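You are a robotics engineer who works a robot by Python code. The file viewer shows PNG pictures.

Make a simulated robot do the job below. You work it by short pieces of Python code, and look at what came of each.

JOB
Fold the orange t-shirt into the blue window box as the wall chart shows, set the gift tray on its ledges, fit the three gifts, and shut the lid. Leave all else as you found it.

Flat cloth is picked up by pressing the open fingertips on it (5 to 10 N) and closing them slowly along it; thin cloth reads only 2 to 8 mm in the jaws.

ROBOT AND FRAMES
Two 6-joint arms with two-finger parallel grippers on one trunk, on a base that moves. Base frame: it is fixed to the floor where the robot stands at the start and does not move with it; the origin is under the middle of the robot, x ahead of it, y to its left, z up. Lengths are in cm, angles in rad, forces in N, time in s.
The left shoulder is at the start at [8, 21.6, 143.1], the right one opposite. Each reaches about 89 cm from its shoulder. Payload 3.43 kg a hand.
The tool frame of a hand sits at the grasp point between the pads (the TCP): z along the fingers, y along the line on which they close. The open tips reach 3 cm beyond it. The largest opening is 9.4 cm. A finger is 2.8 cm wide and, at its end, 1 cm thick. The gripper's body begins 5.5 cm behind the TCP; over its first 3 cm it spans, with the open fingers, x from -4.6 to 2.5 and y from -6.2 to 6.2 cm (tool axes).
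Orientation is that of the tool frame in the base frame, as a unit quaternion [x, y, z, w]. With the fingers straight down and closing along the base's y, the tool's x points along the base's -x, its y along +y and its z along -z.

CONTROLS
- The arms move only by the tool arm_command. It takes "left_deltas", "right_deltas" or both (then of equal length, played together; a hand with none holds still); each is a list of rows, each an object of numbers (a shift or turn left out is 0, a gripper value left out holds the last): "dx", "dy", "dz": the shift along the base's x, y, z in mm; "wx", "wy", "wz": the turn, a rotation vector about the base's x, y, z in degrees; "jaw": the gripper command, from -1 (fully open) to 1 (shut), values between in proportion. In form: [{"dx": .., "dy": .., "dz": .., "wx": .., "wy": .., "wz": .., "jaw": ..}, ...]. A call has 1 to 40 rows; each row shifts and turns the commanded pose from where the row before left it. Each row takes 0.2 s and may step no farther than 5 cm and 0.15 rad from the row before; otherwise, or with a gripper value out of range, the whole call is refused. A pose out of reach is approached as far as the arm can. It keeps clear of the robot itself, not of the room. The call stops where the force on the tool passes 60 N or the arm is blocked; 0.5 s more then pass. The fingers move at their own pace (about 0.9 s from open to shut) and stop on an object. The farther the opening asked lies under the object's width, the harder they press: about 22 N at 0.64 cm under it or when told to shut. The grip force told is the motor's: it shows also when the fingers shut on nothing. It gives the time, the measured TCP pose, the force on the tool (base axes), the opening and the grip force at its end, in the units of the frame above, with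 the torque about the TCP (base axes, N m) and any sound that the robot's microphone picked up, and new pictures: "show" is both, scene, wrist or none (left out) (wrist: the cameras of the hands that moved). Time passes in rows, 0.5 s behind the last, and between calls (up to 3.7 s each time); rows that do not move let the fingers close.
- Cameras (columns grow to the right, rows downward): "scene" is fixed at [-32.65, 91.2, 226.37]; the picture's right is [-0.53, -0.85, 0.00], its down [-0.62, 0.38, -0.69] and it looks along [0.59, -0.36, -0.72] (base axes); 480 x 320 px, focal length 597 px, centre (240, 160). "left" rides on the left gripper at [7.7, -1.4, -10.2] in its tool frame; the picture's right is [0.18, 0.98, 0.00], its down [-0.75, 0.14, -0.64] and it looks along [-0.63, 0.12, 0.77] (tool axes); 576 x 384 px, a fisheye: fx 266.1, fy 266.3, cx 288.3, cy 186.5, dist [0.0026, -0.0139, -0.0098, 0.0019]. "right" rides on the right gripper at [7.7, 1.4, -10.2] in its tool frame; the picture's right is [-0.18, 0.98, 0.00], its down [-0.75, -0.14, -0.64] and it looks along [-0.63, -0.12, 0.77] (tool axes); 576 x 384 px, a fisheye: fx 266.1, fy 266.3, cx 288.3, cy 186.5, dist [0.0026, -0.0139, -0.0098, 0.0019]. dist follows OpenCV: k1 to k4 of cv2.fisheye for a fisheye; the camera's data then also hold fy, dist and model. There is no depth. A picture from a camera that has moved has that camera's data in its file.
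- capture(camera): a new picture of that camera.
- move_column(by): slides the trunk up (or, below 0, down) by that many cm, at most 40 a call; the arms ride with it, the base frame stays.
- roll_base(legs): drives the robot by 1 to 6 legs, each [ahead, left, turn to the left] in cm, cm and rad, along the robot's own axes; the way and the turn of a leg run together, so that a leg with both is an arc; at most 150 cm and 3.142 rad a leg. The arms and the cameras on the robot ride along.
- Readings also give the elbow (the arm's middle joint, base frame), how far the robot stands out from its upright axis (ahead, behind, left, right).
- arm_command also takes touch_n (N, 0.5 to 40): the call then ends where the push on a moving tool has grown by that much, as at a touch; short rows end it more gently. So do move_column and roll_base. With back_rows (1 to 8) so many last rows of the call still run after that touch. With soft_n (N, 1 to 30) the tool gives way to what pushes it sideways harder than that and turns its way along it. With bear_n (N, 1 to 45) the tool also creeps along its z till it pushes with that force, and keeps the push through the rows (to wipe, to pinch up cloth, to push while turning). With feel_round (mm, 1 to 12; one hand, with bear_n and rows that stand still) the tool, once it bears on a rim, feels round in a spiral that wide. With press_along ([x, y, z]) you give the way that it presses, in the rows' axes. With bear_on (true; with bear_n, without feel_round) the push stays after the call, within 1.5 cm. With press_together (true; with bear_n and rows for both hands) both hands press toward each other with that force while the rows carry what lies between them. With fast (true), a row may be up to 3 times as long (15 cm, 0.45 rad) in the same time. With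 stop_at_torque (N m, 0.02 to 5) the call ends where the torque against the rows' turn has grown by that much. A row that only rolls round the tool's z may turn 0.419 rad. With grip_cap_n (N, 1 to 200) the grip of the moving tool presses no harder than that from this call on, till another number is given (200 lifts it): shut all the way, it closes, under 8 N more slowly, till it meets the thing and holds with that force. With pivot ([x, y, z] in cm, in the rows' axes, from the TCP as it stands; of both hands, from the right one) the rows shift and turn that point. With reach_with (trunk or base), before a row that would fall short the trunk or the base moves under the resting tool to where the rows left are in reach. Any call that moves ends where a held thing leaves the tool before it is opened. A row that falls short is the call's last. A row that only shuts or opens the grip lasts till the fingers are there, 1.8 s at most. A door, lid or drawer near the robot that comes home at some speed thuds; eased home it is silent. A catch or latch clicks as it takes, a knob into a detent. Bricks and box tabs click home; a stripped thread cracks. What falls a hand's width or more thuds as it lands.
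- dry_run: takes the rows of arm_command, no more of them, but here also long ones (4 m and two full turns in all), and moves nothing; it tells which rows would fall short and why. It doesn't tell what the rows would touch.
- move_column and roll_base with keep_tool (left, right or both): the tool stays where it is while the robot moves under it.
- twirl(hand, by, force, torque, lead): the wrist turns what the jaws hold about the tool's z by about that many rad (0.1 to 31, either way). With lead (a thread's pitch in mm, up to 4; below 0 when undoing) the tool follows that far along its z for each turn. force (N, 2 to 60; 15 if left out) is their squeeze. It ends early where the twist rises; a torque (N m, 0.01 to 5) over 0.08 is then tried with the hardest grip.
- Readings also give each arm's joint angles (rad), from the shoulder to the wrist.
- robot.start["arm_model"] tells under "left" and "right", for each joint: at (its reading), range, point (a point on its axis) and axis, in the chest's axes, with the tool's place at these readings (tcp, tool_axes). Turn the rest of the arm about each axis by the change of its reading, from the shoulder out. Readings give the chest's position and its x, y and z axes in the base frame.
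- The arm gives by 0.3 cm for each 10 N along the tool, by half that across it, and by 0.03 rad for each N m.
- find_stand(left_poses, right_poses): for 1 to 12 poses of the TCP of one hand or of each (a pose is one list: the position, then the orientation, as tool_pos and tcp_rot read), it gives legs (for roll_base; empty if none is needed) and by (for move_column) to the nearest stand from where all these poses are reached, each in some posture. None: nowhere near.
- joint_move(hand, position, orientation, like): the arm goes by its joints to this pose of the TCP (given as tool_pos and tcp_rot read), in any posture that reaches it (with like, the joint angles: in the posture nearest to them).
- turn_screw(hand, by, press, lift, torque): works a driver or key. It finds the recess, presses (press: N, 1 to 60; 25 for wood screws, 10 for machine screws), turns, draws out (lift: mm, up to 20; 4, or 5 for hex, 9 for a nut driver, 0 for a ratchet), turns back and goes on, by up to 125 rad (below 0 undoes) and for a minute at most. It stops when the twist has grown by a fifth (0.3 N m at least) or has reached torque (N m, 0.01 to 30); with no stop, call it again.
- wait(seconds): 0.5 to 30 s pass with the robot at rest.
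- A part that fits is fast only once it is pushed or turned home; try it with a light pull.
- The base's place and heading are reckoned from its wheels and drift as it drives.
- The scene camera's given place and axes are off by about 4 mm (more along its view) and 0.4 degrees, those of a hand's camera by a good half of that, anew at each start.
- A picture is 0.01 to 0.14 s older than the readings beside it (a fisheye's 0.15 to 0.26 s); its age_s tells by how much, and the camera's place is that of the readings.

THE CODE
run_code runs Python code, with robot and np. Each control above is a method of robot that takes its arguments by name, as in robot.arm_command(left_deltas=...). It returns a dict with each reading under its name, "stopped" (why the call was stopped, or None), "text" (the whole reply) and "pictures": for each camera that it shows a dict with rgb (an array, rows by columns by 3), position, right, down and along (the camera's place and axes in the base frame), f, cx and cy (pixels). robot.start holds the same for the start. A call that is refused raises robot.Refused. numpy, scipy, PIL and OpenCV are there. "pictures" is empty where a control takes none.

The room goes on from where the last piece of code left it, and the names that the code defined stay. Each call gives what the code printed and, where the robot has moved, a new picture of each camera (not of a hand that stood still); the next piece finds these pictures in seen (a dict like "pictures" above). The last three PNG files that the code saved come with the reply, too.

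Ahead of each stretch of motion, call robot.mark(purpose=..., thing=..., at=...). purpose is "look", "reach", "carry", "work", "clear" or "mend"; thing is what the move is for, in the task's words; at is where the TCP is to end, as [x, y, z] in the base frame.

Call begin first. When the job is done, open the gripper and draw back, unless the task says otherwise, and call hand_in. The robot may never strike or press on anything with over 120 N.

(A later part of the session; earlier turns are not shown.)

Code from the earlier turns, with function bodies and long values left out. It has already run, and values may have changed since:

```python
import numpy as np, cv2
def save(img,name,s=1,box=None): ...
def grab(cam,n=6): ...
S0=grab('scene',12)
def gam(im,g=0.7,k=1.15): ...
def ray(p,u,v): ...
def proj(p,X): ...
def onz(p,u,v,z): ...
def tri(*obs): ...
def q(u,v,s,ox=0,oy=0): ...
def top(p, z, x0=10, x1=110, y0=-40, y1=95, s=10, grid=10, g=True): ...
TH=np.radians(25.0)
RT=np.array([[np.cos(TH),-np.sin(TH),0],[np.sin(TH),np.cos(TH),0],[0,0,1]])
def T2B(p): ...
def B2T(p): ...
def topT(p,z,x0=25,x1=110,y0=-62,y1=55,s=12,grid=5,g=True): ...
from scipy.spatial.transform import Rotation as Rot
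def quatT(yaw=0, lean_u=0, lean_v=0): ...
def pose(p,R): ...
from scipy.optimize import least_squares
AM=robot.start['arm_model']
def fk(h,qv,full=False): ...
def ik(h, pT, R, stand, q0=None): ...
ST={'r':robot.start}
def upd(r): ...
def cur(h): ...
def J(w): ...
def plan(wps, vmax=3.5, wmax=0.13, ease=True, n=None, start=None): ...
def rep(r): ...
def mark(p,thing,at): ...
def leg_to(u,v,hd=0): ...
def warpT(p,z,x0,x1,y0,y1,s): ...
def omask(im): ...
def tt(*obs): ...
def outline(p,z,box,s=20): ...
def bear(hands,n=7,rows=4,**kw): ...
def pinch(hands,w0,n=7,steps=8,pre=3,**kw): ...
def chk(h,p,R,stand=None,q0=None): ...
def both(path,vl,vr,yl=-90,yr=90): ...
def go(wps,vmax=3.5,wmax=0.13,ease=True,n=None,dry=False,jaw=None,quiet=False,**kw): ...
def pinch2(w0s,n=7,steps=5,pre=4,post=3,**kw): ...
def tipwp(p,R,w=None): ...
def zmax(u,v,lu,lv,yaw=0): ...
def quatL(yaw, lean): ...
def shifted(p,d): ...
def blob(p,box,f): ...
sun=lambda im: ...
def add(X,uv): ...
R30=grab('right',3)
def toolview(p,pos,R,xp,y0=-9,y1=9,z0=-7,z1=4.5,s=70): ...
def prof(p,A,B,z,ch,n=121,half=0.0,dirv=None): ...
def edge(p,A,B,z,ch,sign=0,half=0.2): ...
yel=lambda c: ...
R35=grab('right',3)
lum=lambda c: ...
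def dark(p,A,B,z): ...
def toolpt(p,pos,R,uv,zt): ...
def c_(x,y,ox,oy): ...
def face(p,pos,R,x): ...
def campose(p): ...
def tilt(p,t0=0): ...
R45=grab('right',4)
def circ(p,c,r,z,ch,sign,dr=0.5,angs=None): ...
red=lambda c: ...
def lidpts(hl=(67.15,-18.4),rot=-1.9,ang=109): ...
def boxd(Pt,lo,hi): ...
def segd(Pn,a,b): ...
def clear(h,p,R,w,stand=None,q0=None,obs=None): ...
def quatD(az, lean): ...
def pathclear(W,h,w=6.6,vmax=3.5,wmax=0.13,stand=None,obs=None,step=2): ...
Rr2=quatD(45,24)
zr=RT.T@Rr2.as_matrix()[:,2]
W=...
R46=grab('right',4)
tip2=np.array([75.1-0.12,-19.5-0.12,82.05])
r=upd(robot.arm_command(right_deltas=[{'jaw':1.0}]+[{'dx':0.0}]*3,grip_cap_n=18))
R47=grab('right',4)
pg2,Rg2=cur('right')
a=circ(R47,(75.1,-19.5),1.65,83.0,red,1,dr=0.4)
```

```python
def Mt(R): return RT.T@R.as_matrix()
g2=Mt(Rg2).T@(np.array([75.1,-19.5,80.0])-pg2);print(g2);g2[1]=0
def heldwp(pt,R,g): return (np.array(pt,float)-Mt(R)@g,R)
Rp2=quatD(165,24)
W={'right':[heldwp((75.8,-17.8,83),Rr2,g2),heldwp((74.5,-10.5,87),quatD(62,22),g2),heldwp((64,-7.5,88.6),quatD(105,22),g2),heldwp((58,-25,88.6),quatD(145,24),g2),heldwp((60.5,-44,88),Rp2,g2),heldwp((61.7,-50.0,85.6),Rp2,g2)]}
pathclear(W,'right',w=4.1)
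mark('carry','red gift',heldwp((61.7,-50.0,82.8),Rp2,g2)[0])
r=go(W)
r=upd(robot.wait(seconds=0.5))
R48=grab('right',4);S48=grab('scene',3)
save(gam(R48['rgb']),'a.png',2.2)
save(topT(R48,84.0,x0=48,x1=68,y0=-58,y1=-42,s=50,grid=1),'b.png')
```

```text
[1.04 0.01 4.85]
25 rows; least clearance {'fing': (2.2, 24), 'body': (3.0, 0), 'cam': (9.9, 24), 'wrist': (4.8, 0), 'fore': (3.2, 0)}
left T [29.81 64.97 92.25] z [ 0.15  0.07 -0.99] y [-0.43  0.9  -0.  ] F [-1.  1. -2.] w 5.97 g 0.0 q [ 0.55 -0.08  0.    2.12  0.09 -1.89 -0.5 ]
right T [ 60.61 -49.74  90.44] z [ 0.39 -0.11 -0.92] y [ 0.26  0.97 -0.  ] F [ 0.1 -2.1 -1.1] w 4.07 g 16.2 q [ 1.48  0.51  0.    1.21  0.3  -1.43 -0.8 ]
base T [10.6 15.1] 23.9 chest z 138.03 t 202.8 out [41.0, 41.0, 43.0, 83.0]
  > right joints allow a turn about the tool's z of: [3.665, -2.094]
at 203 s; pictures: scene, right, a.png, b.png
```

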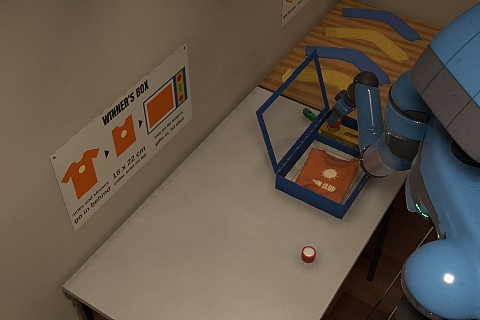

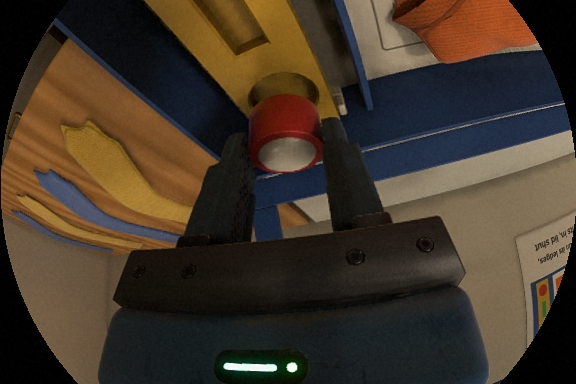

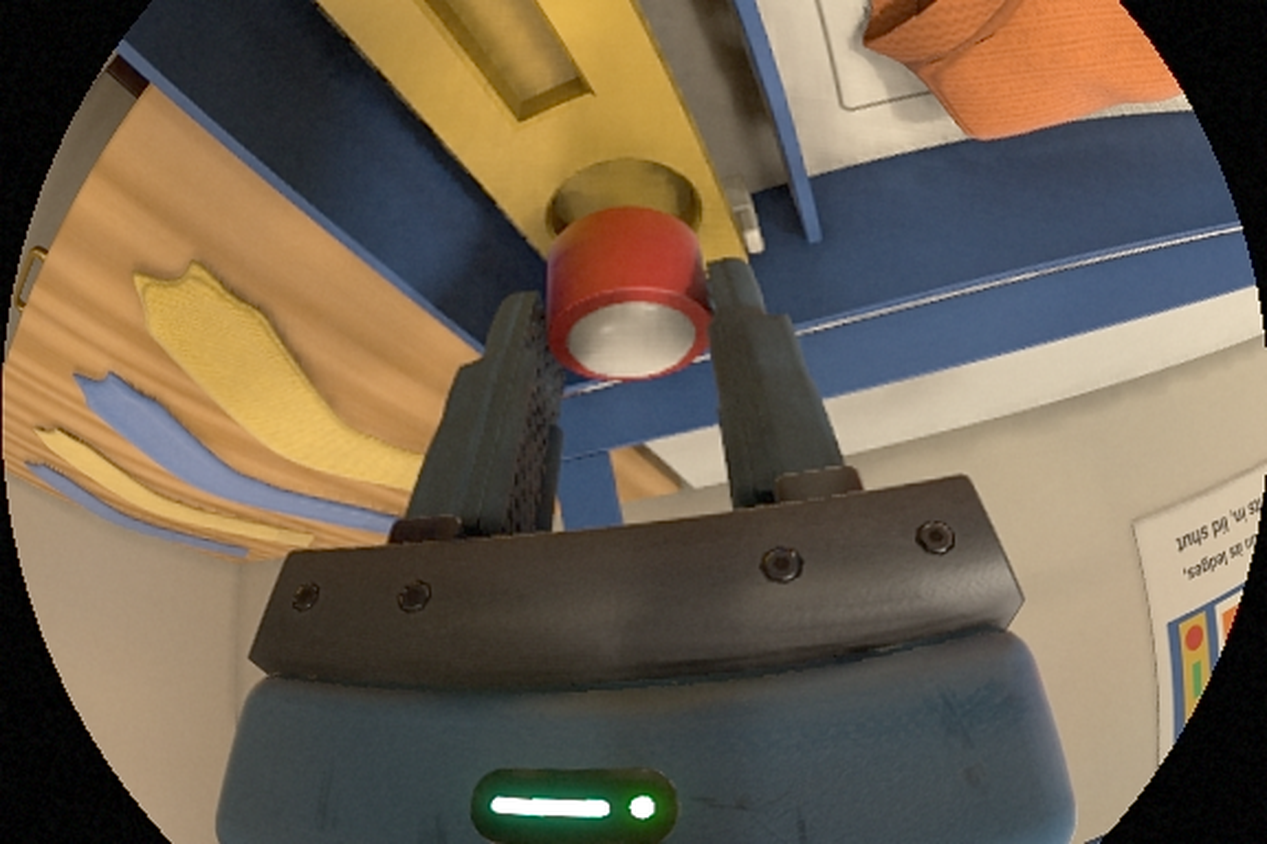

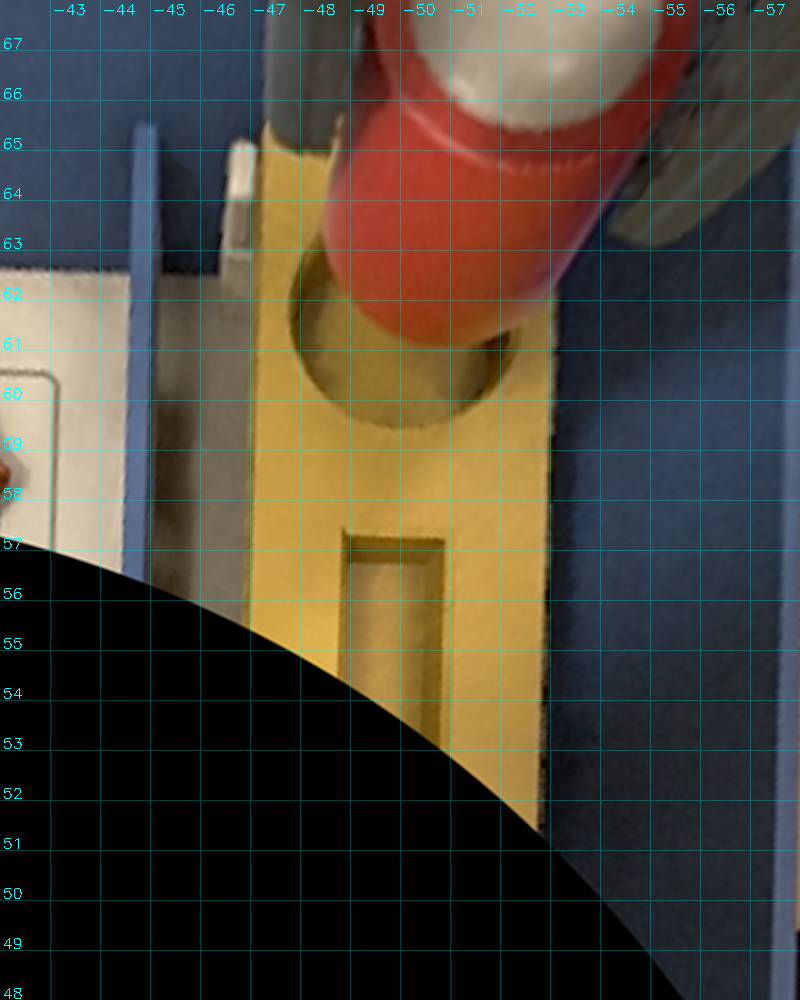

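```python
def circ_r(p,c,r,z,ch,sign,angs,dr=0.45):
    c=np.array(c,float)
    for it in range(2):
        pts=np.array([edge(p,c+d*(r-dr),c+d*(r+dr),z,ch,sign,half=0.1) for d in [np.array([np.cos(np.radians(a)),np.sin(np.radians(a))]) for a in angs]])
        s=least_squares(lambda x:np.hypot(*(pts-x).T)-r,c,loss='soft_l1',f_scale=0.04);c=s.x
    return c,np.abs(s.fun).round(2)
p48,Rr=cur('right');gb=p48+Mt(Rr)@g2;print('model',gb)
print('gift',circ_r(R48,gb[:2],2.07,gb[2],red,-1,np.arange(100,231,13)))
print('gift at pickup',circ_r(R47,(75.1,-19.5),2.07,80.0,red,-1,np.arange(-20,111,13)))
print('pocket',circ_r(R48,(61.7,-50.05),2.25,84.0,lum,1,np.arange(80,236,15)))
print('pocket45',circ(R45,(61.7,-50.05),2.22,84.0,lum,1,dr=0.35),circ(R45,(46.8,-49.55),2.22,84.0,lum,1,dr=0.35))
print('edges',[(edge(R48,(u,-46.4),(u,-47.7),84,yel)[1].round(2),edge(R48,(u,-52.4),(u,-53.6),84,yel)[1].round(2)) for u in (57,59,61)])
```

```text
model [ 61.56 -50.01  85.58]
gift (array([ 61.81, -50.13]), array([0.06, 0.05, 0.07, 0.06, 0.02, 0.  , 0.02, 0.  , 0.21, 0.04, 0.22]))
gift at pickup (array([ 74.81, -19.63]), array([0.07, 0.09, 0.01, 0.03, 0.03, 0.02, 0.01, 0.01, 0.01, 0.04, 0.05]))
pocket (array([ 61.65, -50.07]), array([0.08, 0.03, 0.  , 0.01, 0.03, 0.01, 0.02, 0.01, 0.01, 0.02, 0.06]))
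pocket45 [ 61.65 -50.1    2.2    0.02] [ 46.73 -49.58   2.24   0.04]
edges [(np.float64(-46.91), np.float64(-53.08)), (np.float64(-46.98), np.float64(-53.11)), (np.float64(-47.03), np.float64(-53.2))]
at 203 s; pictures: none, as the robot has not moved
```

```python
r=go({'right':[heldwp((61.64,-50.05,84.6),Rp2,g2),heldwp((61.64,-50.05,82.6),Rp2,g2)]},vmax=0.4,touch_n=10)
p_,R_=cur('right');print('bottom',p_+Mt(R_)@g2)
R49=grab('right',3)
save(gam(R49['rgb']),'a.png',2.2)
```

```text
left T [29.8  64.97 92.24] z [ 0.15  0.07 -0.99] y [-0.43  0.9  -0.  ] F [-1.1  1.  -1.9] w 5.97 g 0.0 q [ 0.55 -0.08  0.    2.12  0.09 -1.89 -0.5 ]
right T [ 60.77 -49.82  87.55] z [ 0.4  -0.1  -0.91] y [0.26 0.97 0.01] F [ 0.3 -1.2  2. ] w 4.07 g 16.8 q [ 1.48  0.52  0.    1.1   0.31 -1.34 -0.83]
base T [10.6 15.1] 23.9 chest z 138.03 t 205.6 out [41.0, 41.0, 43.0, 84.0]
  > right joints allow a turn about the tool's z of: [3.84, -2.094]
bottom [ 61.78 -50.06  82.7 ]
at 206 s; pictures: scene, right, a.png
```

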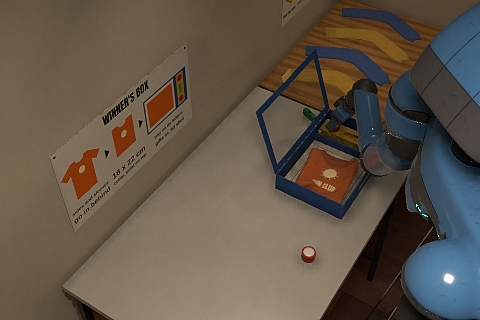

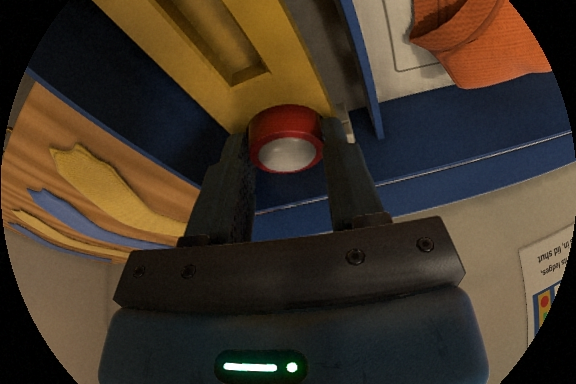

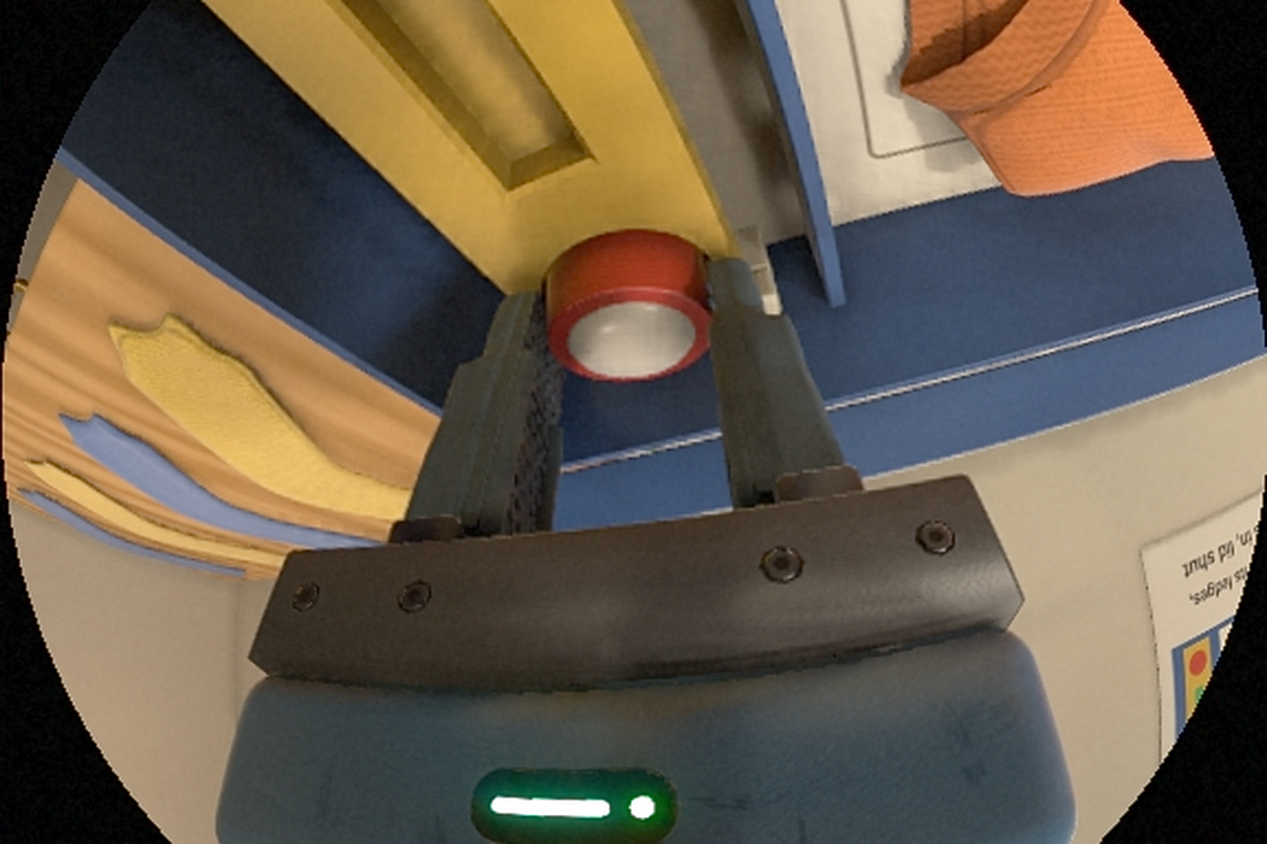

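```python
print(cur('right')[0], cur('left')[0])
```

```text
[ 60.77 -49.82  87.55] [29.8  64.97 92.24]
at 206 s; pictures: none, as the robot has not moved
```

```python
p=grab('right',4); save(gam(p['rgb']),'a.png',2)
s=grab('scene',4); save(gam(s['rgb']),'b.png',2.5)
rep(ST['r'])
```

```text
left T [29.8  64.97 92.24] z [ 0.15  0.07 -0.99] y [-0.43  0.9  -0.  ] F [-1.1  1.  -1.9] w 5.97 g 0.0 q [ 0.55 -0.08  0.    2.12  0.09 -1.89 -0.5 ]
right T [ 60.77 -49.82  87.55] z [ 0.4  -0.1  -0.91] y [0.26 0.97 0.01] F [ 0.3 -1.2  2. ] w 4.07 g 16.8 q [ 1.48  0.52  0.    1.1   0.31 -1.34 -0.83]
base T [10.6 15.1] 23.9 chest z 138.03 t 205.6 out [41.0, 41.0, 43.0, 84.0]
  > right joints allow a turn about the tool's z of: [3.84, -2.094]
at 206 s; pictures: a.png, b.png
```

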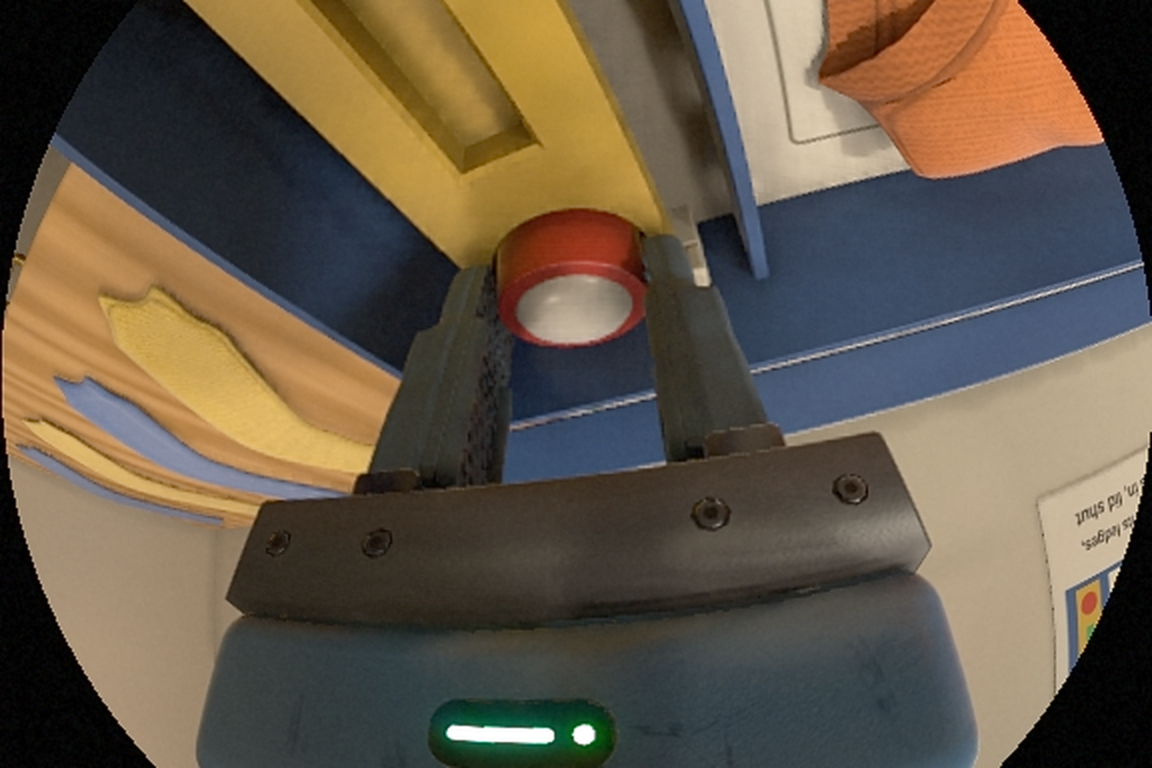

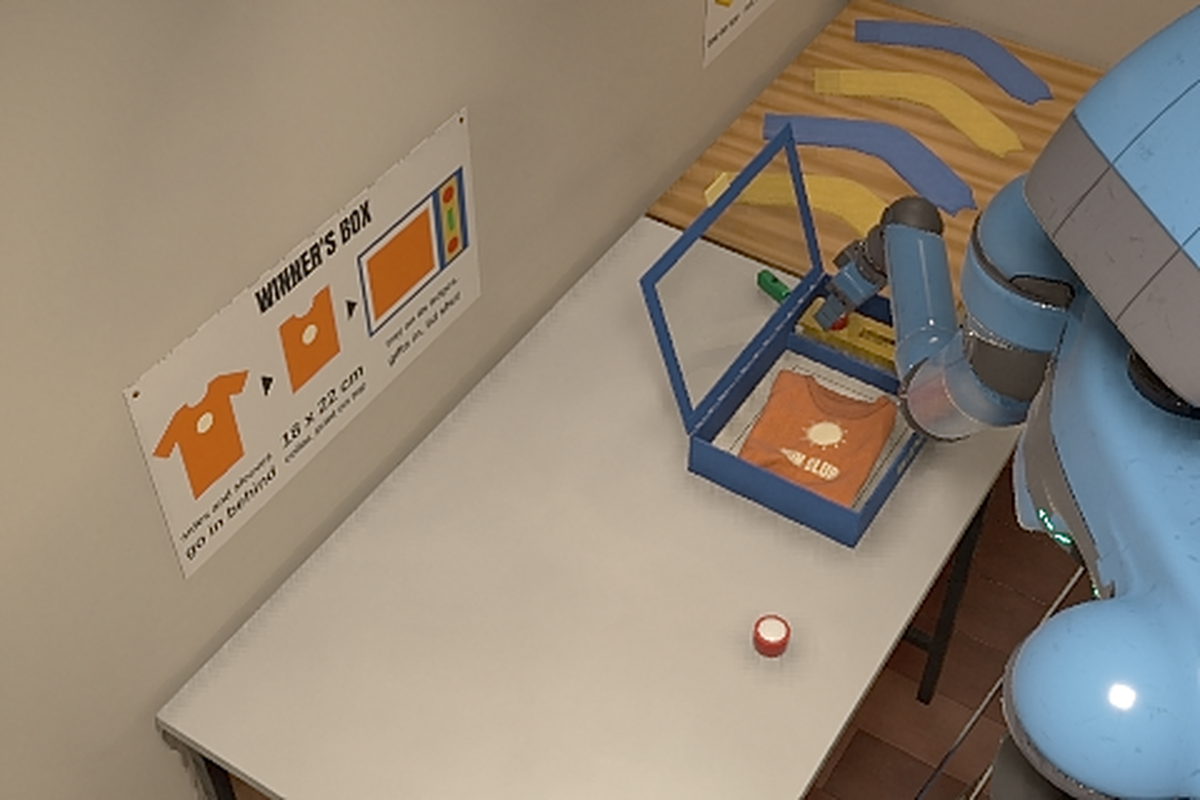

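```python
save(gam(p['rgb']),'a.png',6,(210,60,370,190))
save(topT(p,84.0,44,68,-58,-42,40,2),'b.png')
save(topT(R45,84.0,40,70,-58,-40,36,2),'c.png')
```

```text
at 206 s; pictures: a.png, b.png, c.png
```

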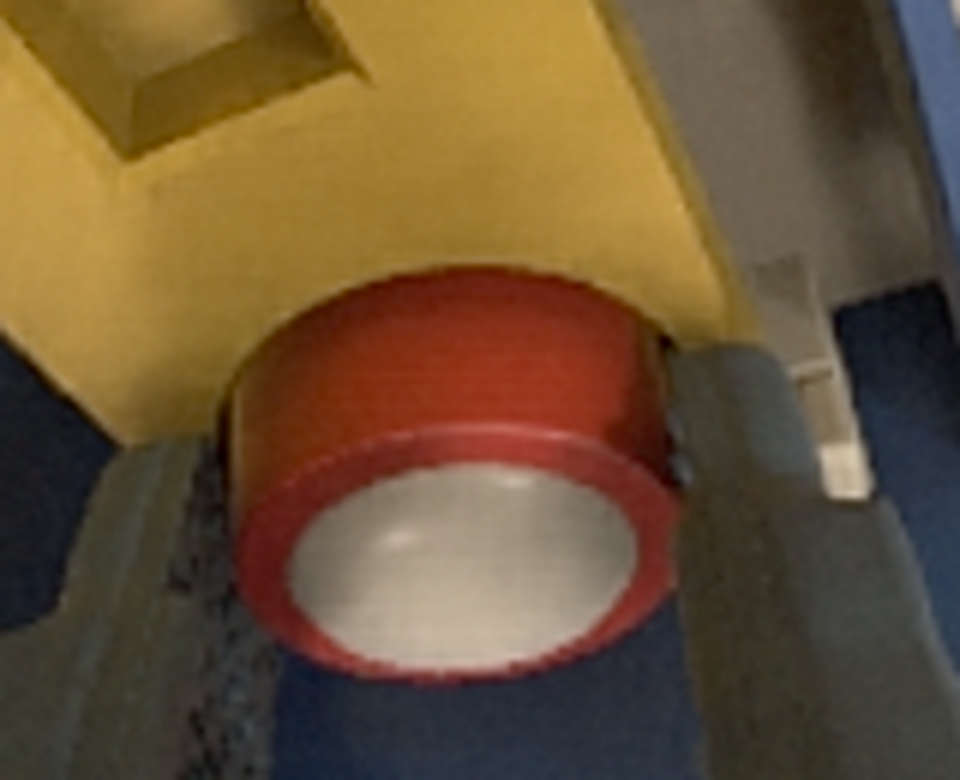

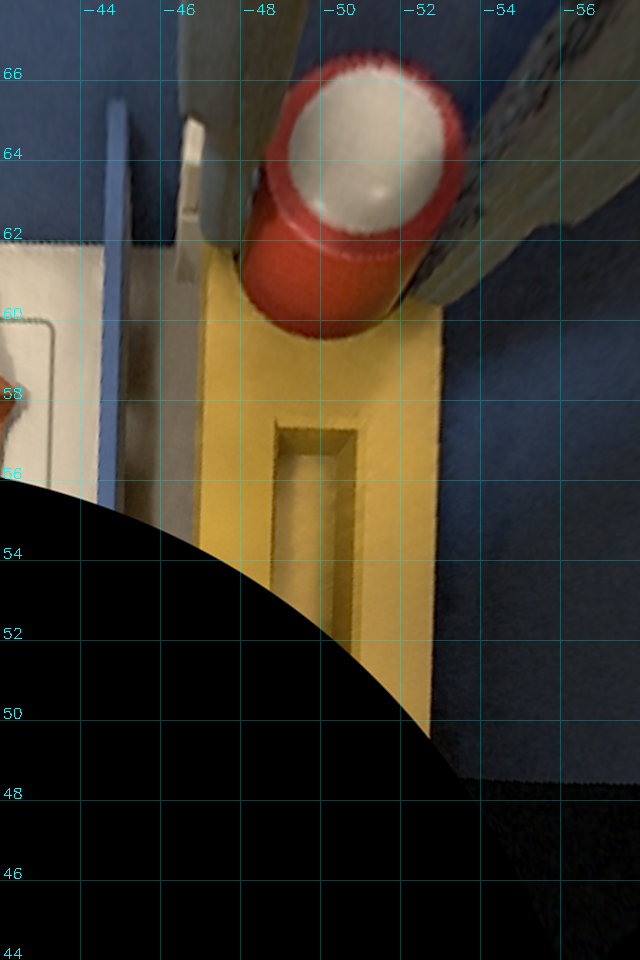

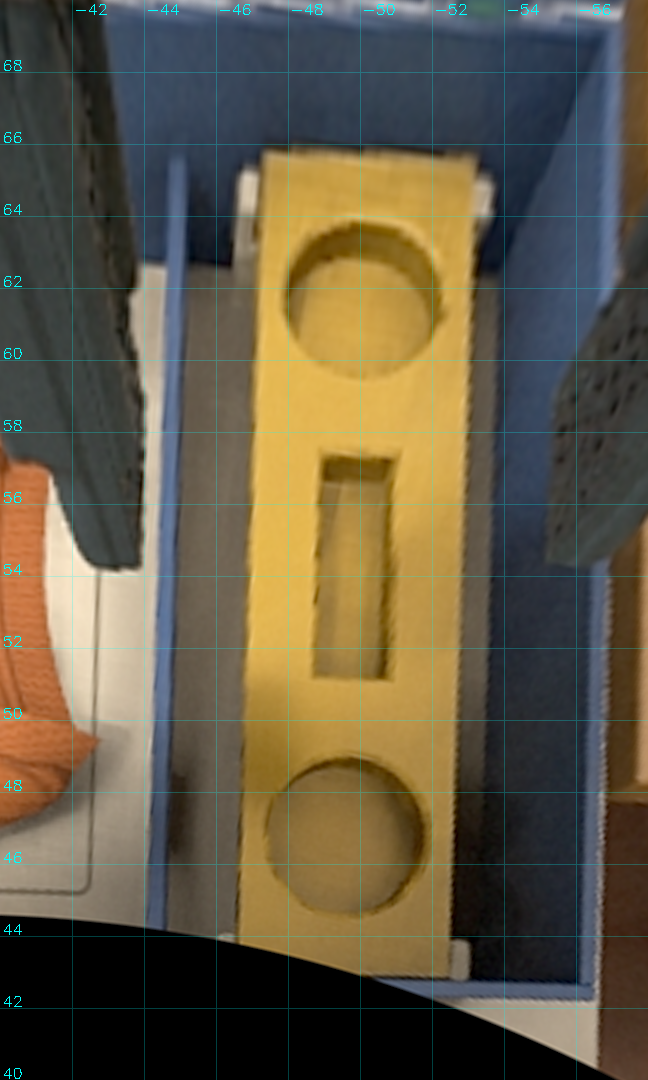

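```python
print(AM['left']['range'],AM['right']['range'])
for az,ln in [(150,0),(150,15),(150,24),(140,20),(165,20)]:
    R=quatD(az,ln); print(az,ln)
    chk('left',tipwp((46.05,-0.4,81.8),R)[0],R)
    chk('left',tipwp((46.05,-0.4,95),R)[0],R)
print('--- B')
for cz in (138,130,121):
  for az,ln in [(178,0),(170,15),(165,24),(160,30)]:
    R=quatD(az,ln); print(cz,az,ln)
    chk('left',tipwp((46.73,-49.6,84.6),R)[0],R,(9.5,-41,0,cz))
    chk('left',tipwp((46.73,-49.6,92),R)[0],R,(9.5,-41,0,cz))
```

```text
[[-1.8675, 1.8675], [-1.15192, 2.16421], [0.0, 0.0], [0.03491, 2.56563], [-2.86234, 2.86234], [-2.00713, 2.00713], [-3.00197, 3.00197]] [[-1.8675, 1.8675], [-1.15192, 2.16421], [0.0, 0.0], [0.03491, 2.56563], [-2.86234, 2.86234], [-2.00713, 2.00713], [-3.00197, 3.00197]]
150 0
left [46.  -0.4 84.8] [-1.22  0.53  0.    1.06  0.   -1.58  0.28] 0.0 elbow [ 24.  23. 109.] wrist [ 46.  -0. 105.]
left [46.  -0.4 98. ] [-1.22  0.57  0.    1.41  0.   -1.97  0.28] 0.0 elbow [ 25.  22. 109.] wrist [ 46.  -0. 119.]
150 15
left [45.4 -0.  84.7] [-1.26  0.34  0.    1.33 -0.08 -1.42  0.32] 0.0 elbow [ 19.  26. 105.] wrist [ 41.   3. 104.]
left [45.4 -0.  97.9] [-1.26  0.4   0.    1.65 -0.08 -1.81  0.29] 0.0 elbow [ 21.  25. 106.] wrist [ 41.   3. 118.]
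150 24
left [45.   0.2 84.5] [-1.28  0.24  0.    1.43 -0.14 -1.28  0.36] 0.0 elbow [ 17.  29. 104.] wrist [ 38.   4. 103.]
left [45.   0.2 97.7] [-1.28  0.31  0.    1.76 -0.14 -1.67  0.3 ] 0.0 elbow [ 19.  27. 105.] wrist [ 38.   4. 116.]
140 20
left [45.3  0.3 84.6] [-1.24  0.27  0.    1.41 -0.04 -1.33  0.13] 0.0 elbow [ 18.  28. 104.] wrist [ 40.   5. 104.]
left [45.3  0.3 97.8] [-1.24  0.34  0.    1.73 -0.04 -1.72  0.11] 0.0 elbow [ 20.  27. 105.] wrist [ 40.   5. 117.]
165 20
left [45.1 -0.1 84.6] [-1.31  0.31  0.    1.35 -0.21 -1.38  0.64] 0.0 elbow [ 18.  27. 105.] wrist [ 38.   2. 104.]
left [45.1 -0.1 97.8] [-1.31  0.38  0.    1.68 -0.21 -1.76  0.56] 0.0 elbow [ 20.  25. 106.] wrist [ 38.   2. 117.]
--- B
138 178 0
left [ 46.7 -49.6  87.6] [-0.8   0.19  0.    1.65  0.   -1.84  0.77] 0.0 elbow [ 25. -27. 103.] wrist [ 47. -50. 108.]
left [ 46.7 -49.6  95. ] [-0.8   0.23  0.    1.81  0.   -2.01  0.77] 1.38 elbow [ 26. -28. 104.] wrist [ 47. -49. 114.]
138 170 15
left [ 46.  -49.5  87.5] [-0.9   0.06  0.    1.8  -0.17 -1.65  0.69] 0.0 elbow [ 21. -24. 102.] wrist [ 41. -49. 107.]
left [ 46.  -49.5  94.9] [-0.9   0.11  0.    1.97 -0.18 -1.88  0.65] 0.0 elbow [ 22. -25. 102.] wrist [ 41. -49. 115.]
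138 165 24
left [ 45.6 -49.3  87.3] [-0.94 -0.03  0.    1.86 -0.26 -1.49  0.66] 0.0 elbow [ 19. -21. 102.] wrist [ 37. -47. 106.]
left [ 45.6 -49.3  94.7] [-0.94  0.02  0.    2.04 -0.26 -1.72  0.6 ] 0.0 elbow [ 20. -23. 102.] wrist [ 37. -47. 113.]
138 160 30
left [ 45.3 -49.1  87.2] [-0.96 -0.1   0.    1.89 -0.3  -1.36  0.61] 0.0 elbow [ 18. -19. 102.] wrist [ 36. -46. 105.]
left [ 45.3 -49.1  94.6] [-0.96 -0.05  0.    2.08 -0.29 -1.59  0.54] 0.0 elbow [ 18. -21. 102.] wrist [ 36. -46. 112.]
130 178 0
left [ 46.7 -49.6  87.6] [-0.8   0.23  0.    1.82  0.   -2.01  0.77] 1.81 elbow [ 26. -28.  96.] wrist [ 46. -49. 107.]
left [ 46.7 -49.6  95. ] [-0.8   0.24  0.    1.93  0.   -2.01  0.77] 7.0 elbow [ 26. -28.  96.] wrist [ 46. -48. 110.]
130 170 15
left [ 46.  -49.5  87.5] [-0.9   0.12  0.    1.98 -0.18 -1.9   0.65] 0.0 elbow [ 22. -26.  94.] wrist [ 41. -49. 107.]
left [ 46.  -49.5  94.9] [-0.89  0.17  0.    2.1  -0.2  -2.01  0.61] 2.54 elbow [ 24. -27.  95.] wrist [ 40. -48. 113.]
130 165 24
left [ 45.6 -49.3  87.3] [-0.94  0.02  0.    2.05 -0.26 -1.74  0.59] 0.0 elbow [ 20. -23.  94.] wrist [ 37. -47. 106.]
left [ 45.6 -49.3  94.7] [-0.94  0.13  0.    2.19 -0.28 -1.97  0.53] 0.0 elbow [ 22. -26.  95.] wrist [ 37. -47. 113.]
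130 160 30
left [ 45.3 -49.1  87.2] [-0.96 -0.05  0.    2.1  -0.29 -1.61  0.54] 0.0 elbow [ 19. -21.  94.] wrist [ 36. -46. 105.]
left [ 45.3 -49.1  94.6] [-0.96  0.05  0.    2.24 -0.3  -1.84  0.46] 0.0 elbow [ 21. -24.  94.] wrist [ 36. -46. 112.]
121 178 0
left [ 46.7 -49.6  87.6] [-0.8   0.24  0.    1.95  0.   -2.01  0.77] 8.1 elbow [ 26. -28.  87.] wrist [ 45. -48. 102.]
left [ 46.7 -49.6  95. ] [-0.8   0.27  0.    2.04  0.   -2.01  0.77] 13.09 elbow [ 27. -29.  87.] wrist [ 45. -48. 106.]
121 170 15
left [ 46.  -49.5  87.5] [-0.89  0.18  0.    2.12 -0.2  -2.01  0.6 ] 3.61 elbow [ 24. -27.  86.] wrist [ 40. -48. 104.]
left [ 46.  -49.5  94.9] [-0.89  0.22  0.    2.2  -0.23 -2.01  0.57] 8.46 elbow [ 25. -28.  86.] wrist [ 39. -47. 108.]
121 165 24
left [ 45.6 -49.3  87.3] [-0.94  0.15  0.    2.21 -0.29 -2.01  0.51] 0.32 elbow [ 23. -27.  86.] wrist [ 37. -47. 106.]
left [ 45.6 -49.3  94.7] [-0.94  0.19  0.    2.29 -0.32 -2.01  0.47] 5.1 elbow [ 24. -28.  86.] wrist [ 37. -46. 109.]
121 160 30
left [ 45.3 -49.1  87.2] [-0.96  0.08  0.    2.27 -0.31 -1.9   0.45] 0.0 elbow [ 21. -25.  85.] wrist [ 36. -46. 105.]
left [ 45.3 -49.1  94.6] [-0.96  0.18  0.    2.36 -0.34 -2.01  0.38] 2.59 elbow [ 23. -28.  86.] wrist [ 35. -45. 110.]
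at 206 s; pictures: none, as the robot has not moved
```

```python
save(gam(s['rgb']),'a.png',5,(320,150,480,320))
save(gam(S0['rgb']),'b.png',2.5)
save(gam(R45['rgb']),'c.png',2)
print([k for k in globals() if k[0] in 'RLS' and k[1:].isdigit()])
```

```text
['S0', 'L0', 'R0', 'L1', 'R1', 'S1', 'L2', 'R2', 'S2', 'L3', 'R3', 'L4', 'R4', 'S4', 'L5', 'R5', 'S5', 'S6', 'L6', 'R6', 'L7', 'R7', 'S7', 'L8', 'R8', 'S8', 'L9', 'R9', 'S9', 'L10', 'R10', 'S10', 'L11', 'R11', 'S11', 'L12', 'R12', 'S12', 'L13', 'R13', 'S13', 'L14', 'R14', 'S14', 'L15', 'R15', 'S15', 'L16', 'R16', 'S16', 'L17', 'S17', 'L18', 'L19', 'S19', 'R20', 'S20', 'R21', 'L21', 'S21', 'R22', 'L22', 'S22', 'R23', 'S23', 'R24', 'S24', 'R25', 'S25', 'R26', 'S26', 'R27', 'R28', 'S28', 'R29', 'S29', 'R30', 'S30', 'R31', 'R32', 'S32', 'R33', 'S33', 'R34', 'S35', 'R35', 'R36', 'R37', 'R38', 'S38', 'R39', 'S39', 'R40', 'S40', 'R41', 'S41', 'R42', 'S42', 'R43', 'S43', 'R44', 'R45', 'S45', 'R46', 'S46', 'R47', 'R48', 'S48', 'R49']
at 206 s; pictures: a.png, b.png, c.png
```

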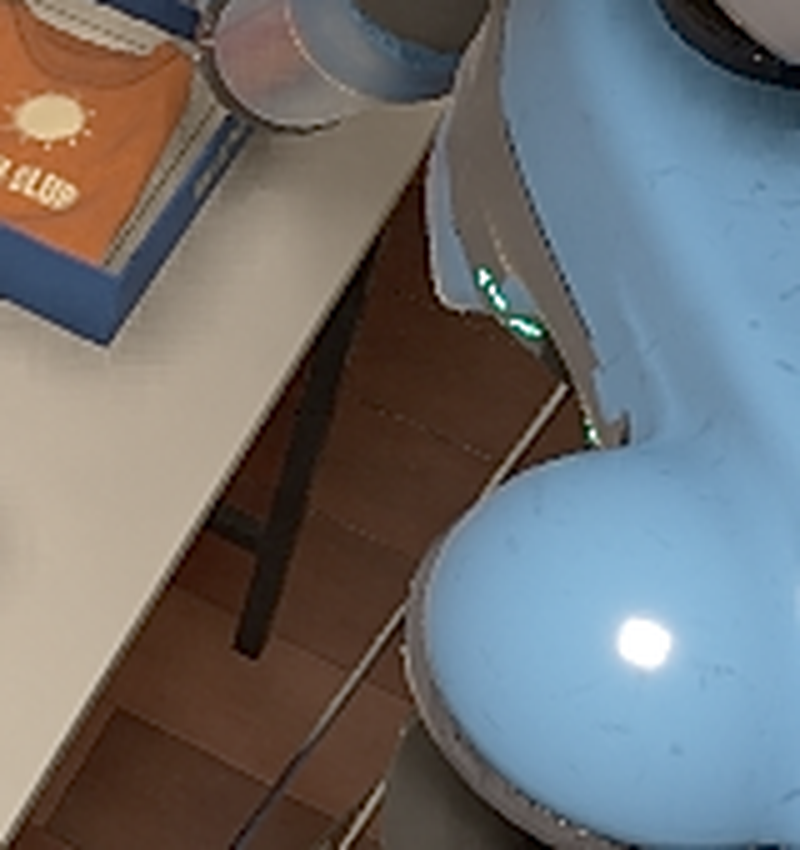

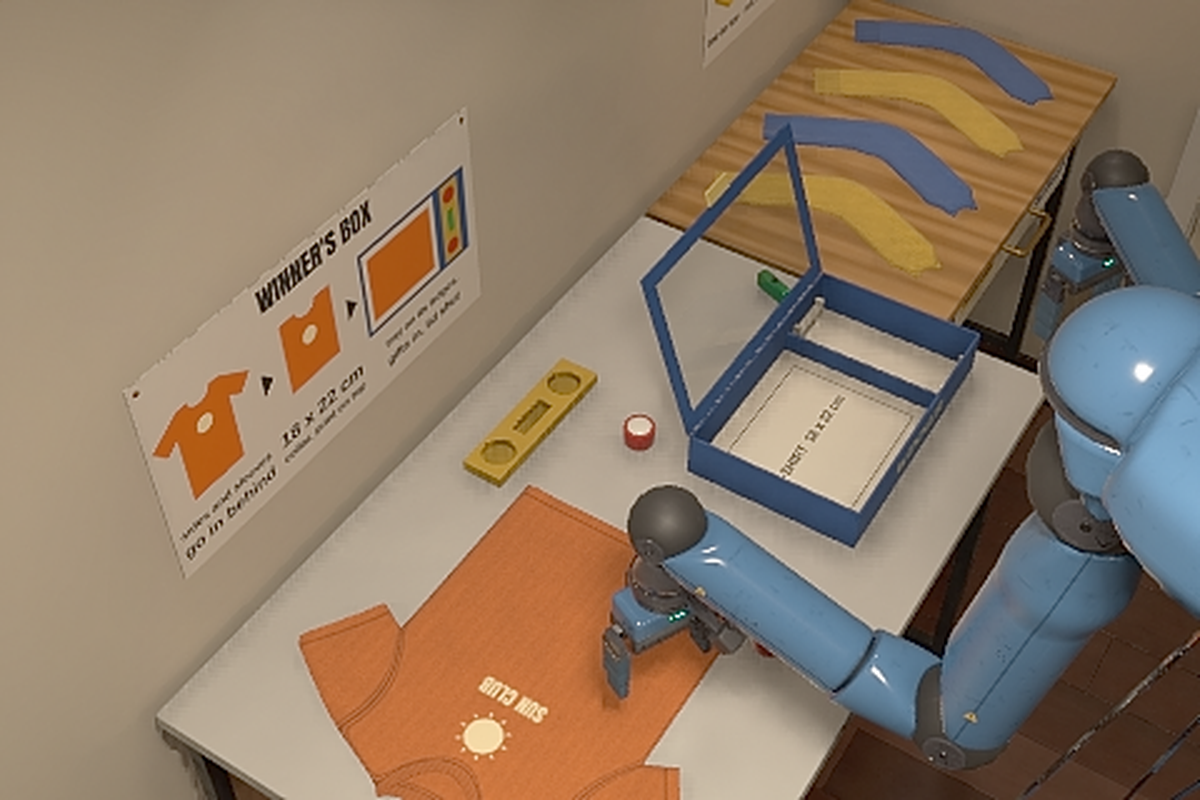

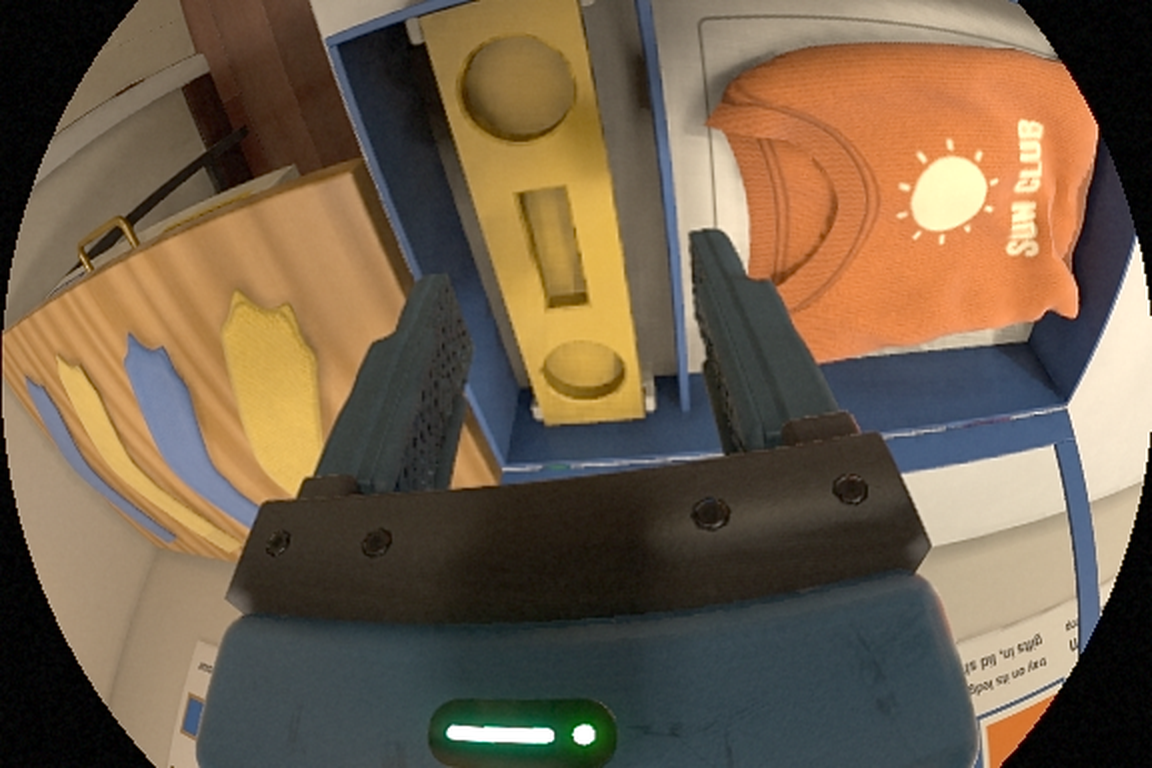

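```python
Rh=quatD(175,26); ph=np.array([57.0,-51.0,95.0])
q0=ST['r']['right_joint angles']
for t in np.linspace(0,1,6):
    st=(10.6+(9.5-10.6)*t,15.1+(-41-15.1)*t,23.9*(1-t),138.0)
    chk('right',ph,Rh,st,q0); q0,_=ik('right',ph,Rh,st,q0)
lg=leg_to(9.5,-41,0); print(lg)
# path of the base and of the riding left hand along the arc
b=ST['r']['robot x, y, heading']; pl=np.array(ST['r']['left_tool_pos'])
Rb=Rot.from_euler('z',b[2]).as_matrix(); rel=Rb.T@(pl-np.array([b[0],b[1],0]))
for t in np.linspace(0.001,1,6):
    th=lg[2]*t; V=np.array([[np.sin(th)/th,-(1-np.cos(th))/th],[(1-np.cos(th))/th,np.sin(th)/th]])
    d=V@np.array(lg[:2])*t; c=np.array([b[0],b[1],0])+Rb@np.r_[d,0]
    print(B2T(c).round(1),round(np.degrees(b[2]+th-TH),1),B2T(c+Rot.from_euler('z',b[2]+th).as_matrix()@rel).round(1))
print(g2)
```

```text
right [ 57. -51.  95.] [ 1.57  0.54  0.    1.3   0.39 -1.6  -1.01] 0.0 elbow [ 35. -21. 109.] wrist [ 48. -50. 113.]
right [ 57. -51.  95.] [ 1.34  0.25  0.    1.74  0.36 -1.7  -0.82] 0.0 elbow [ 32. -24. 104.] wrist [ 48. -50. 113.]
right [ 57. -51.  95.] [ 1.02  0.03  0.    2.03  0.28 -1.69 -0.59] 0.0 elbow [ 27. -30. 102.] wrist [ 48. -50. 113.]
right [ 57. -51.  95.] [ 0.58 -0.12  0.    2.18  0.14 -1.63 -0.29] 0.0 elbow [ 21. -38. 102.] wrist [ 48. -50. 113.]
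right [ 57. -51.  95.] [ 0.07 -0.13  0.    2.2  -0.04 -1.61  0.09] 0.0 elbow [ 18. -51. 102.] wrist [ 48. -50. 113.]
right [ 57. -51.  95.] [-0.38 -0.01  0.    2.07 -0.2  -1.65  0.41] 0.0 elbow [ 20. -61. 102.] wrist [ 48. -50. 113.]
[-12.774359988247465, -55.08624278890749, -0.4166676870014176]
[10.6 15.1  0. ] 23.8 [29.8 64.9 92.2]
[12.3  3.9  0. ] 19.1 [35.6 52.  92.2]
[13.  -7.4  0. ] 14.3 [40.2 38.6 92.2]
[ 12.8 -18.7   0. ] 9.5 [43.7 24.9 92.2]
[ 11.6 -29.9   0. ] 4.8 [46.1 10.9 92.2]
[  9.5 -41.    0. ] 0.0 [47.2 -3.2 92.2]
[1.04 0.   4.85]
at 206 s; pictures: none, as the robot has not moved
```

```python
for px in [(320+247/5,150+657/5),(320+236/5,150+652/5),(320+260/5,150+660/5)]:
    P=onz(s,px[0]-.5,px[1]-.5,0); print(B2T(P).round(1))
save(topT(s,0,0,70,-90,0,10,5),'a.png')
print(robot.start['text'])
```

```text
[ 39.6 -53.7   0. ]
[ 40.7 -53.6   0. ]
[ 38.5 -54.    0. ]
t: 0.0
left_tool_pos: [38.79, 38.61, 95.97]
left_tcp_rot: [-0.002, 1.0, 0.0, 0.001]
left_contact_force: [0.0, 0.0, 0.0]
left_ft_torque: [0.0, 0.0, 0.0]
left_gripper_width: 9.39
left_grip_force: 0.1
left_joint angles: [0.506, 0.024, 0.0, 1.963, 0.002, -1.986, -0.503]
left_elbow: [12.0, 23.8, 107.0]
right_tool_pos: [56.28, -39.24, 92.69]
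right_tcp_rot: [0.001, 1.0, 0.0, 0.0]
right_contact_force: [0.0, 0.0, 0.0]
right_ft_torque: [0.0, 0.0, 0.0]
right_gripper_width: 9.39
right_grip_force: 0.0
right_joint angles: [0.351, 0.461, 0.0, 1.253, 0.0, -1.714, -0.349]
right_elbow: [26.3, -28.2, 112.3]
trunk travel left (down, up): [-76.3, 7.7]
robot x, y, heading: [0.05, -0.02, 0.001]
stands out: [61.0, 33.0, 45.0, 45.0]
chest position: [0.03, -0.0, 143.13]
chest axes: [[1.0, 0.0, -0.0002], [0.0, 1.0, 0.0], [0.0002, 0.0, 1.0]]
at 206 s; pictures: a.png
```

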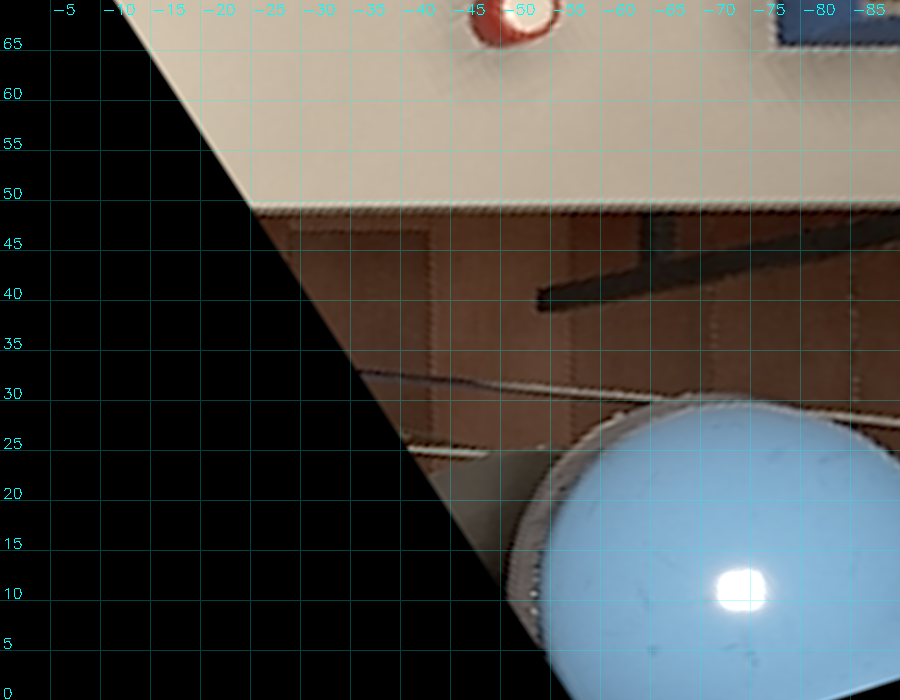

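```python
mark('clear','red gift',ph)
p0,R0_=cur('right'); zt=Mt(R0_)[:,2]
rows=[dict(jaw=J(5.1))]
W={'right':[(p0-1.2*zt+[0,0,1.6],R0_,5.1),(ph,Rh,6.0)]}
pl_=plan(W,2.2,0.1)['right_deltas']
for r_ in pl_[:3]: r_['jaw']=J(5.1)
rows=rows+pl_
print(robot.dry_run(right_deltas=rows)['text'])
r=upd(robot.arm_command(right_deltas=rows)); rep(r)
robot.wait(0.5)
R50=grab('right',4); save(gam(R50['rgb']),'a.png',2)
```

```text
every row is in reach
left T [29.81 64.97 92.25] z [ 0.15  0.07 -0.99] y [-0.43  0.9  -0.  ] F [-0.9  1.1 -1.9] w 5.97 g 0.2 q [ 0.55 -0.08  0.    2.12  0.09 -1.89 -0.5 ]
right T [ 56.96 -51.02  94.98] z [ 0.44 -0.04 -0.9 ] y [ 0.08  1.   -0.  ] F [ 2.2 -1.1 -0.4] w 6.04 g 0.1 q [ 1.58  0.53  0.    1.3   0.39 -1.61 -1.02]
base T [10.6 15.1] 24.0 chest z 138.03 t 207.9 out [41.0, 41.0, 43.0, 84.0]
  > right joints allow a turn about the tool's z of: [4.014, -1.92]
Traceback (most recent call last):
  File "code84", line 10, in <module>
    robot.wait(0.5)
    ~~~~~~~~~~^^^^^
TypeError: Robot.__getattr__.<locals>.call() takes 0 positional arguments but 1 was given
at 208 s; pictures: scene, right
```

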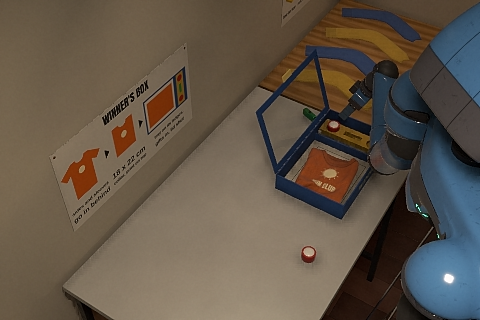

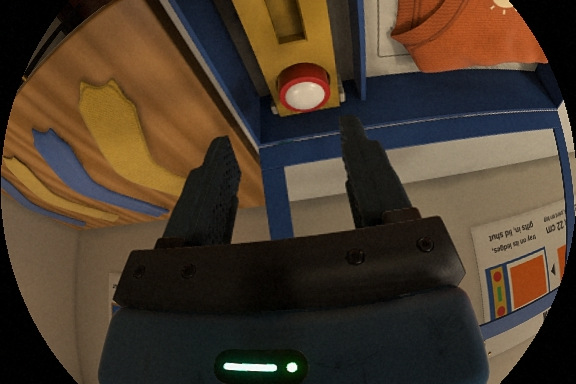

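```python
R50=grab('right',6); save(gam(R50['rgb']),'a.png',2)
def legs_to(pts):
    b=np.array(ST['r']['robot x, y, heading'],float); out=[]
    for u,v,hd in pts:
        tgt=T2B([u,v,0])[:2]; th=TH+np.radians(hd)-b[2]
        d=Rot.from_euler('z',-b[2]).as_matrix()[:2,:2]@(tgt-b[:2])
        if abs(th)>1e-4:
            V=np.array([[np.sin(th)/th,-(1-np.cos(th))/th],[(1-np.cos(th))/th,np.sin(th)/th]]); d=np.linalg.solve(V,d)
        out.append([float(d[0]),float(d[1]),float(th)]); b=np.r_[tgt,b[2]+th]
    return out
LG=legs_to([(9.2,-14,0),(9.2,-41,0)]); print(LG)
b=ST['r']['robot x, y, heading']; lg=LG[0]; q0=ST['r']['right_joint angles']
for t in np.linspace(0.001,1,6):
    th=lg[2]*t; V=np.array([[np.sin(th)/th,-(1-np.cos(th))/th],[(1-np.cos(th))/th,np.sin(th)/th]])
    d=V@np.array(lg[:2])*t; c=np.array([b[0],b[1],0])+Rb@np.r_[d,0]; cT=B2T(c); hd=np.degrees(b[2]+th-TH)
    print(cT.round(1),round(hd,1),B2T(c+Rot.from_euler('z',b[2]+th).as_matrix()@rel).round(1))
    chk('right',ph,Rh,(cT[0],cT[1],hd,138),q0); q0,_=ik('right',ph,Rh,(cT[0],cT[1],hd,138),q0)
for v in (-22,-30,-41): chk('right',ph,Rh,(9.2,v,0,138),q0); q0,_=ik('right',ph,Rh,(9.2,v,0,138),q0)
```

```text
[[-7.473926851438448, -28.410028696679635, -0.4186676870014176], [-1.1160068711339816e-16, -27.000000000000004, 0.0]]
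[10.6 15.1  0. ] 24.0 [29.7 65.  92.2]
right [ 57. -51.  95.] [ 1.58  0.54  0.    1.3   0.39 -1.6  -1.01] 0.0 elbow [ 35. -21. 109.] wrist [ 48. -50. 113.]
[11.3  9.3  0. ] 19.2 [34.5 57.4 92.2]
right [ 57. -51.  95.] [ 1.42  0.36  0.    1.58  0.38 -1.67 -0.91] 0.0 elbow [ 34. -23. 105.] wrist [ 48. -50. 113.]
[11.5  3.4  0. ] 14.4 [38.6 49.4 92.2]
right [ 57. -51.  95.] [ 1.23  0.22  0.    1.78  0.35 -1.7  -0.79] 0.0 elbow [ 31. -25. 103.] wrist [ 48. -50. 113.]
[11.2 -2.5  0. ] 9.6 [42.1 41.1 92.2]
right [ 57. -51.  95.] [ 1.    0.11  0.    1.93  0.3  -1.69 -0.65] 0.0 elbow [ 28. -28. 102.] wrist [ 48. -50. 113.]
[10.4 -8.3  0. ] 4.8 [44.9 32.6 92.2]
right [ 57. -51.  95.] [ 0.73  0.04  0.    2.01  0.24 -1.66 -0.49] 0.0 elbow [ 24. -32. 102.] wrist [ 48. -50. 113.]
[  9.1 -14.    0. ] 0.0 [46.9 23.8 92.2]
right [ 57. -51.  95.] [ 0.44  0.02  0.    2.04  0.15 -1.63 -0.31] 0.0 elbow [ 21. -37. 102.] wrist [ 48. -50. 113.]
right [ 57. -51.  95.] [ 0.21 -0.05  0.    2.11  0.05 -1.61 -0.11] 0.0 elbow [ 19. -44. 102.] wrist [ 48. -50. 113.]
right [ 57. -51.  95.] [-0.04 -0.07  0.    2.13 -0.06 -1.61  0.12] 0.0 elbow [ 18. -52. 102.] wrist [ 48. -50. 113.]
right [ 57. -51.  95.] [-0.38 -0.01  0.    2.07 -0.2  -1.65  0.41] 0.0 elbow [ 20. -61. 102.] wrist [ 48. -50. 113.]
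at 208 s; pictures: a.png
```

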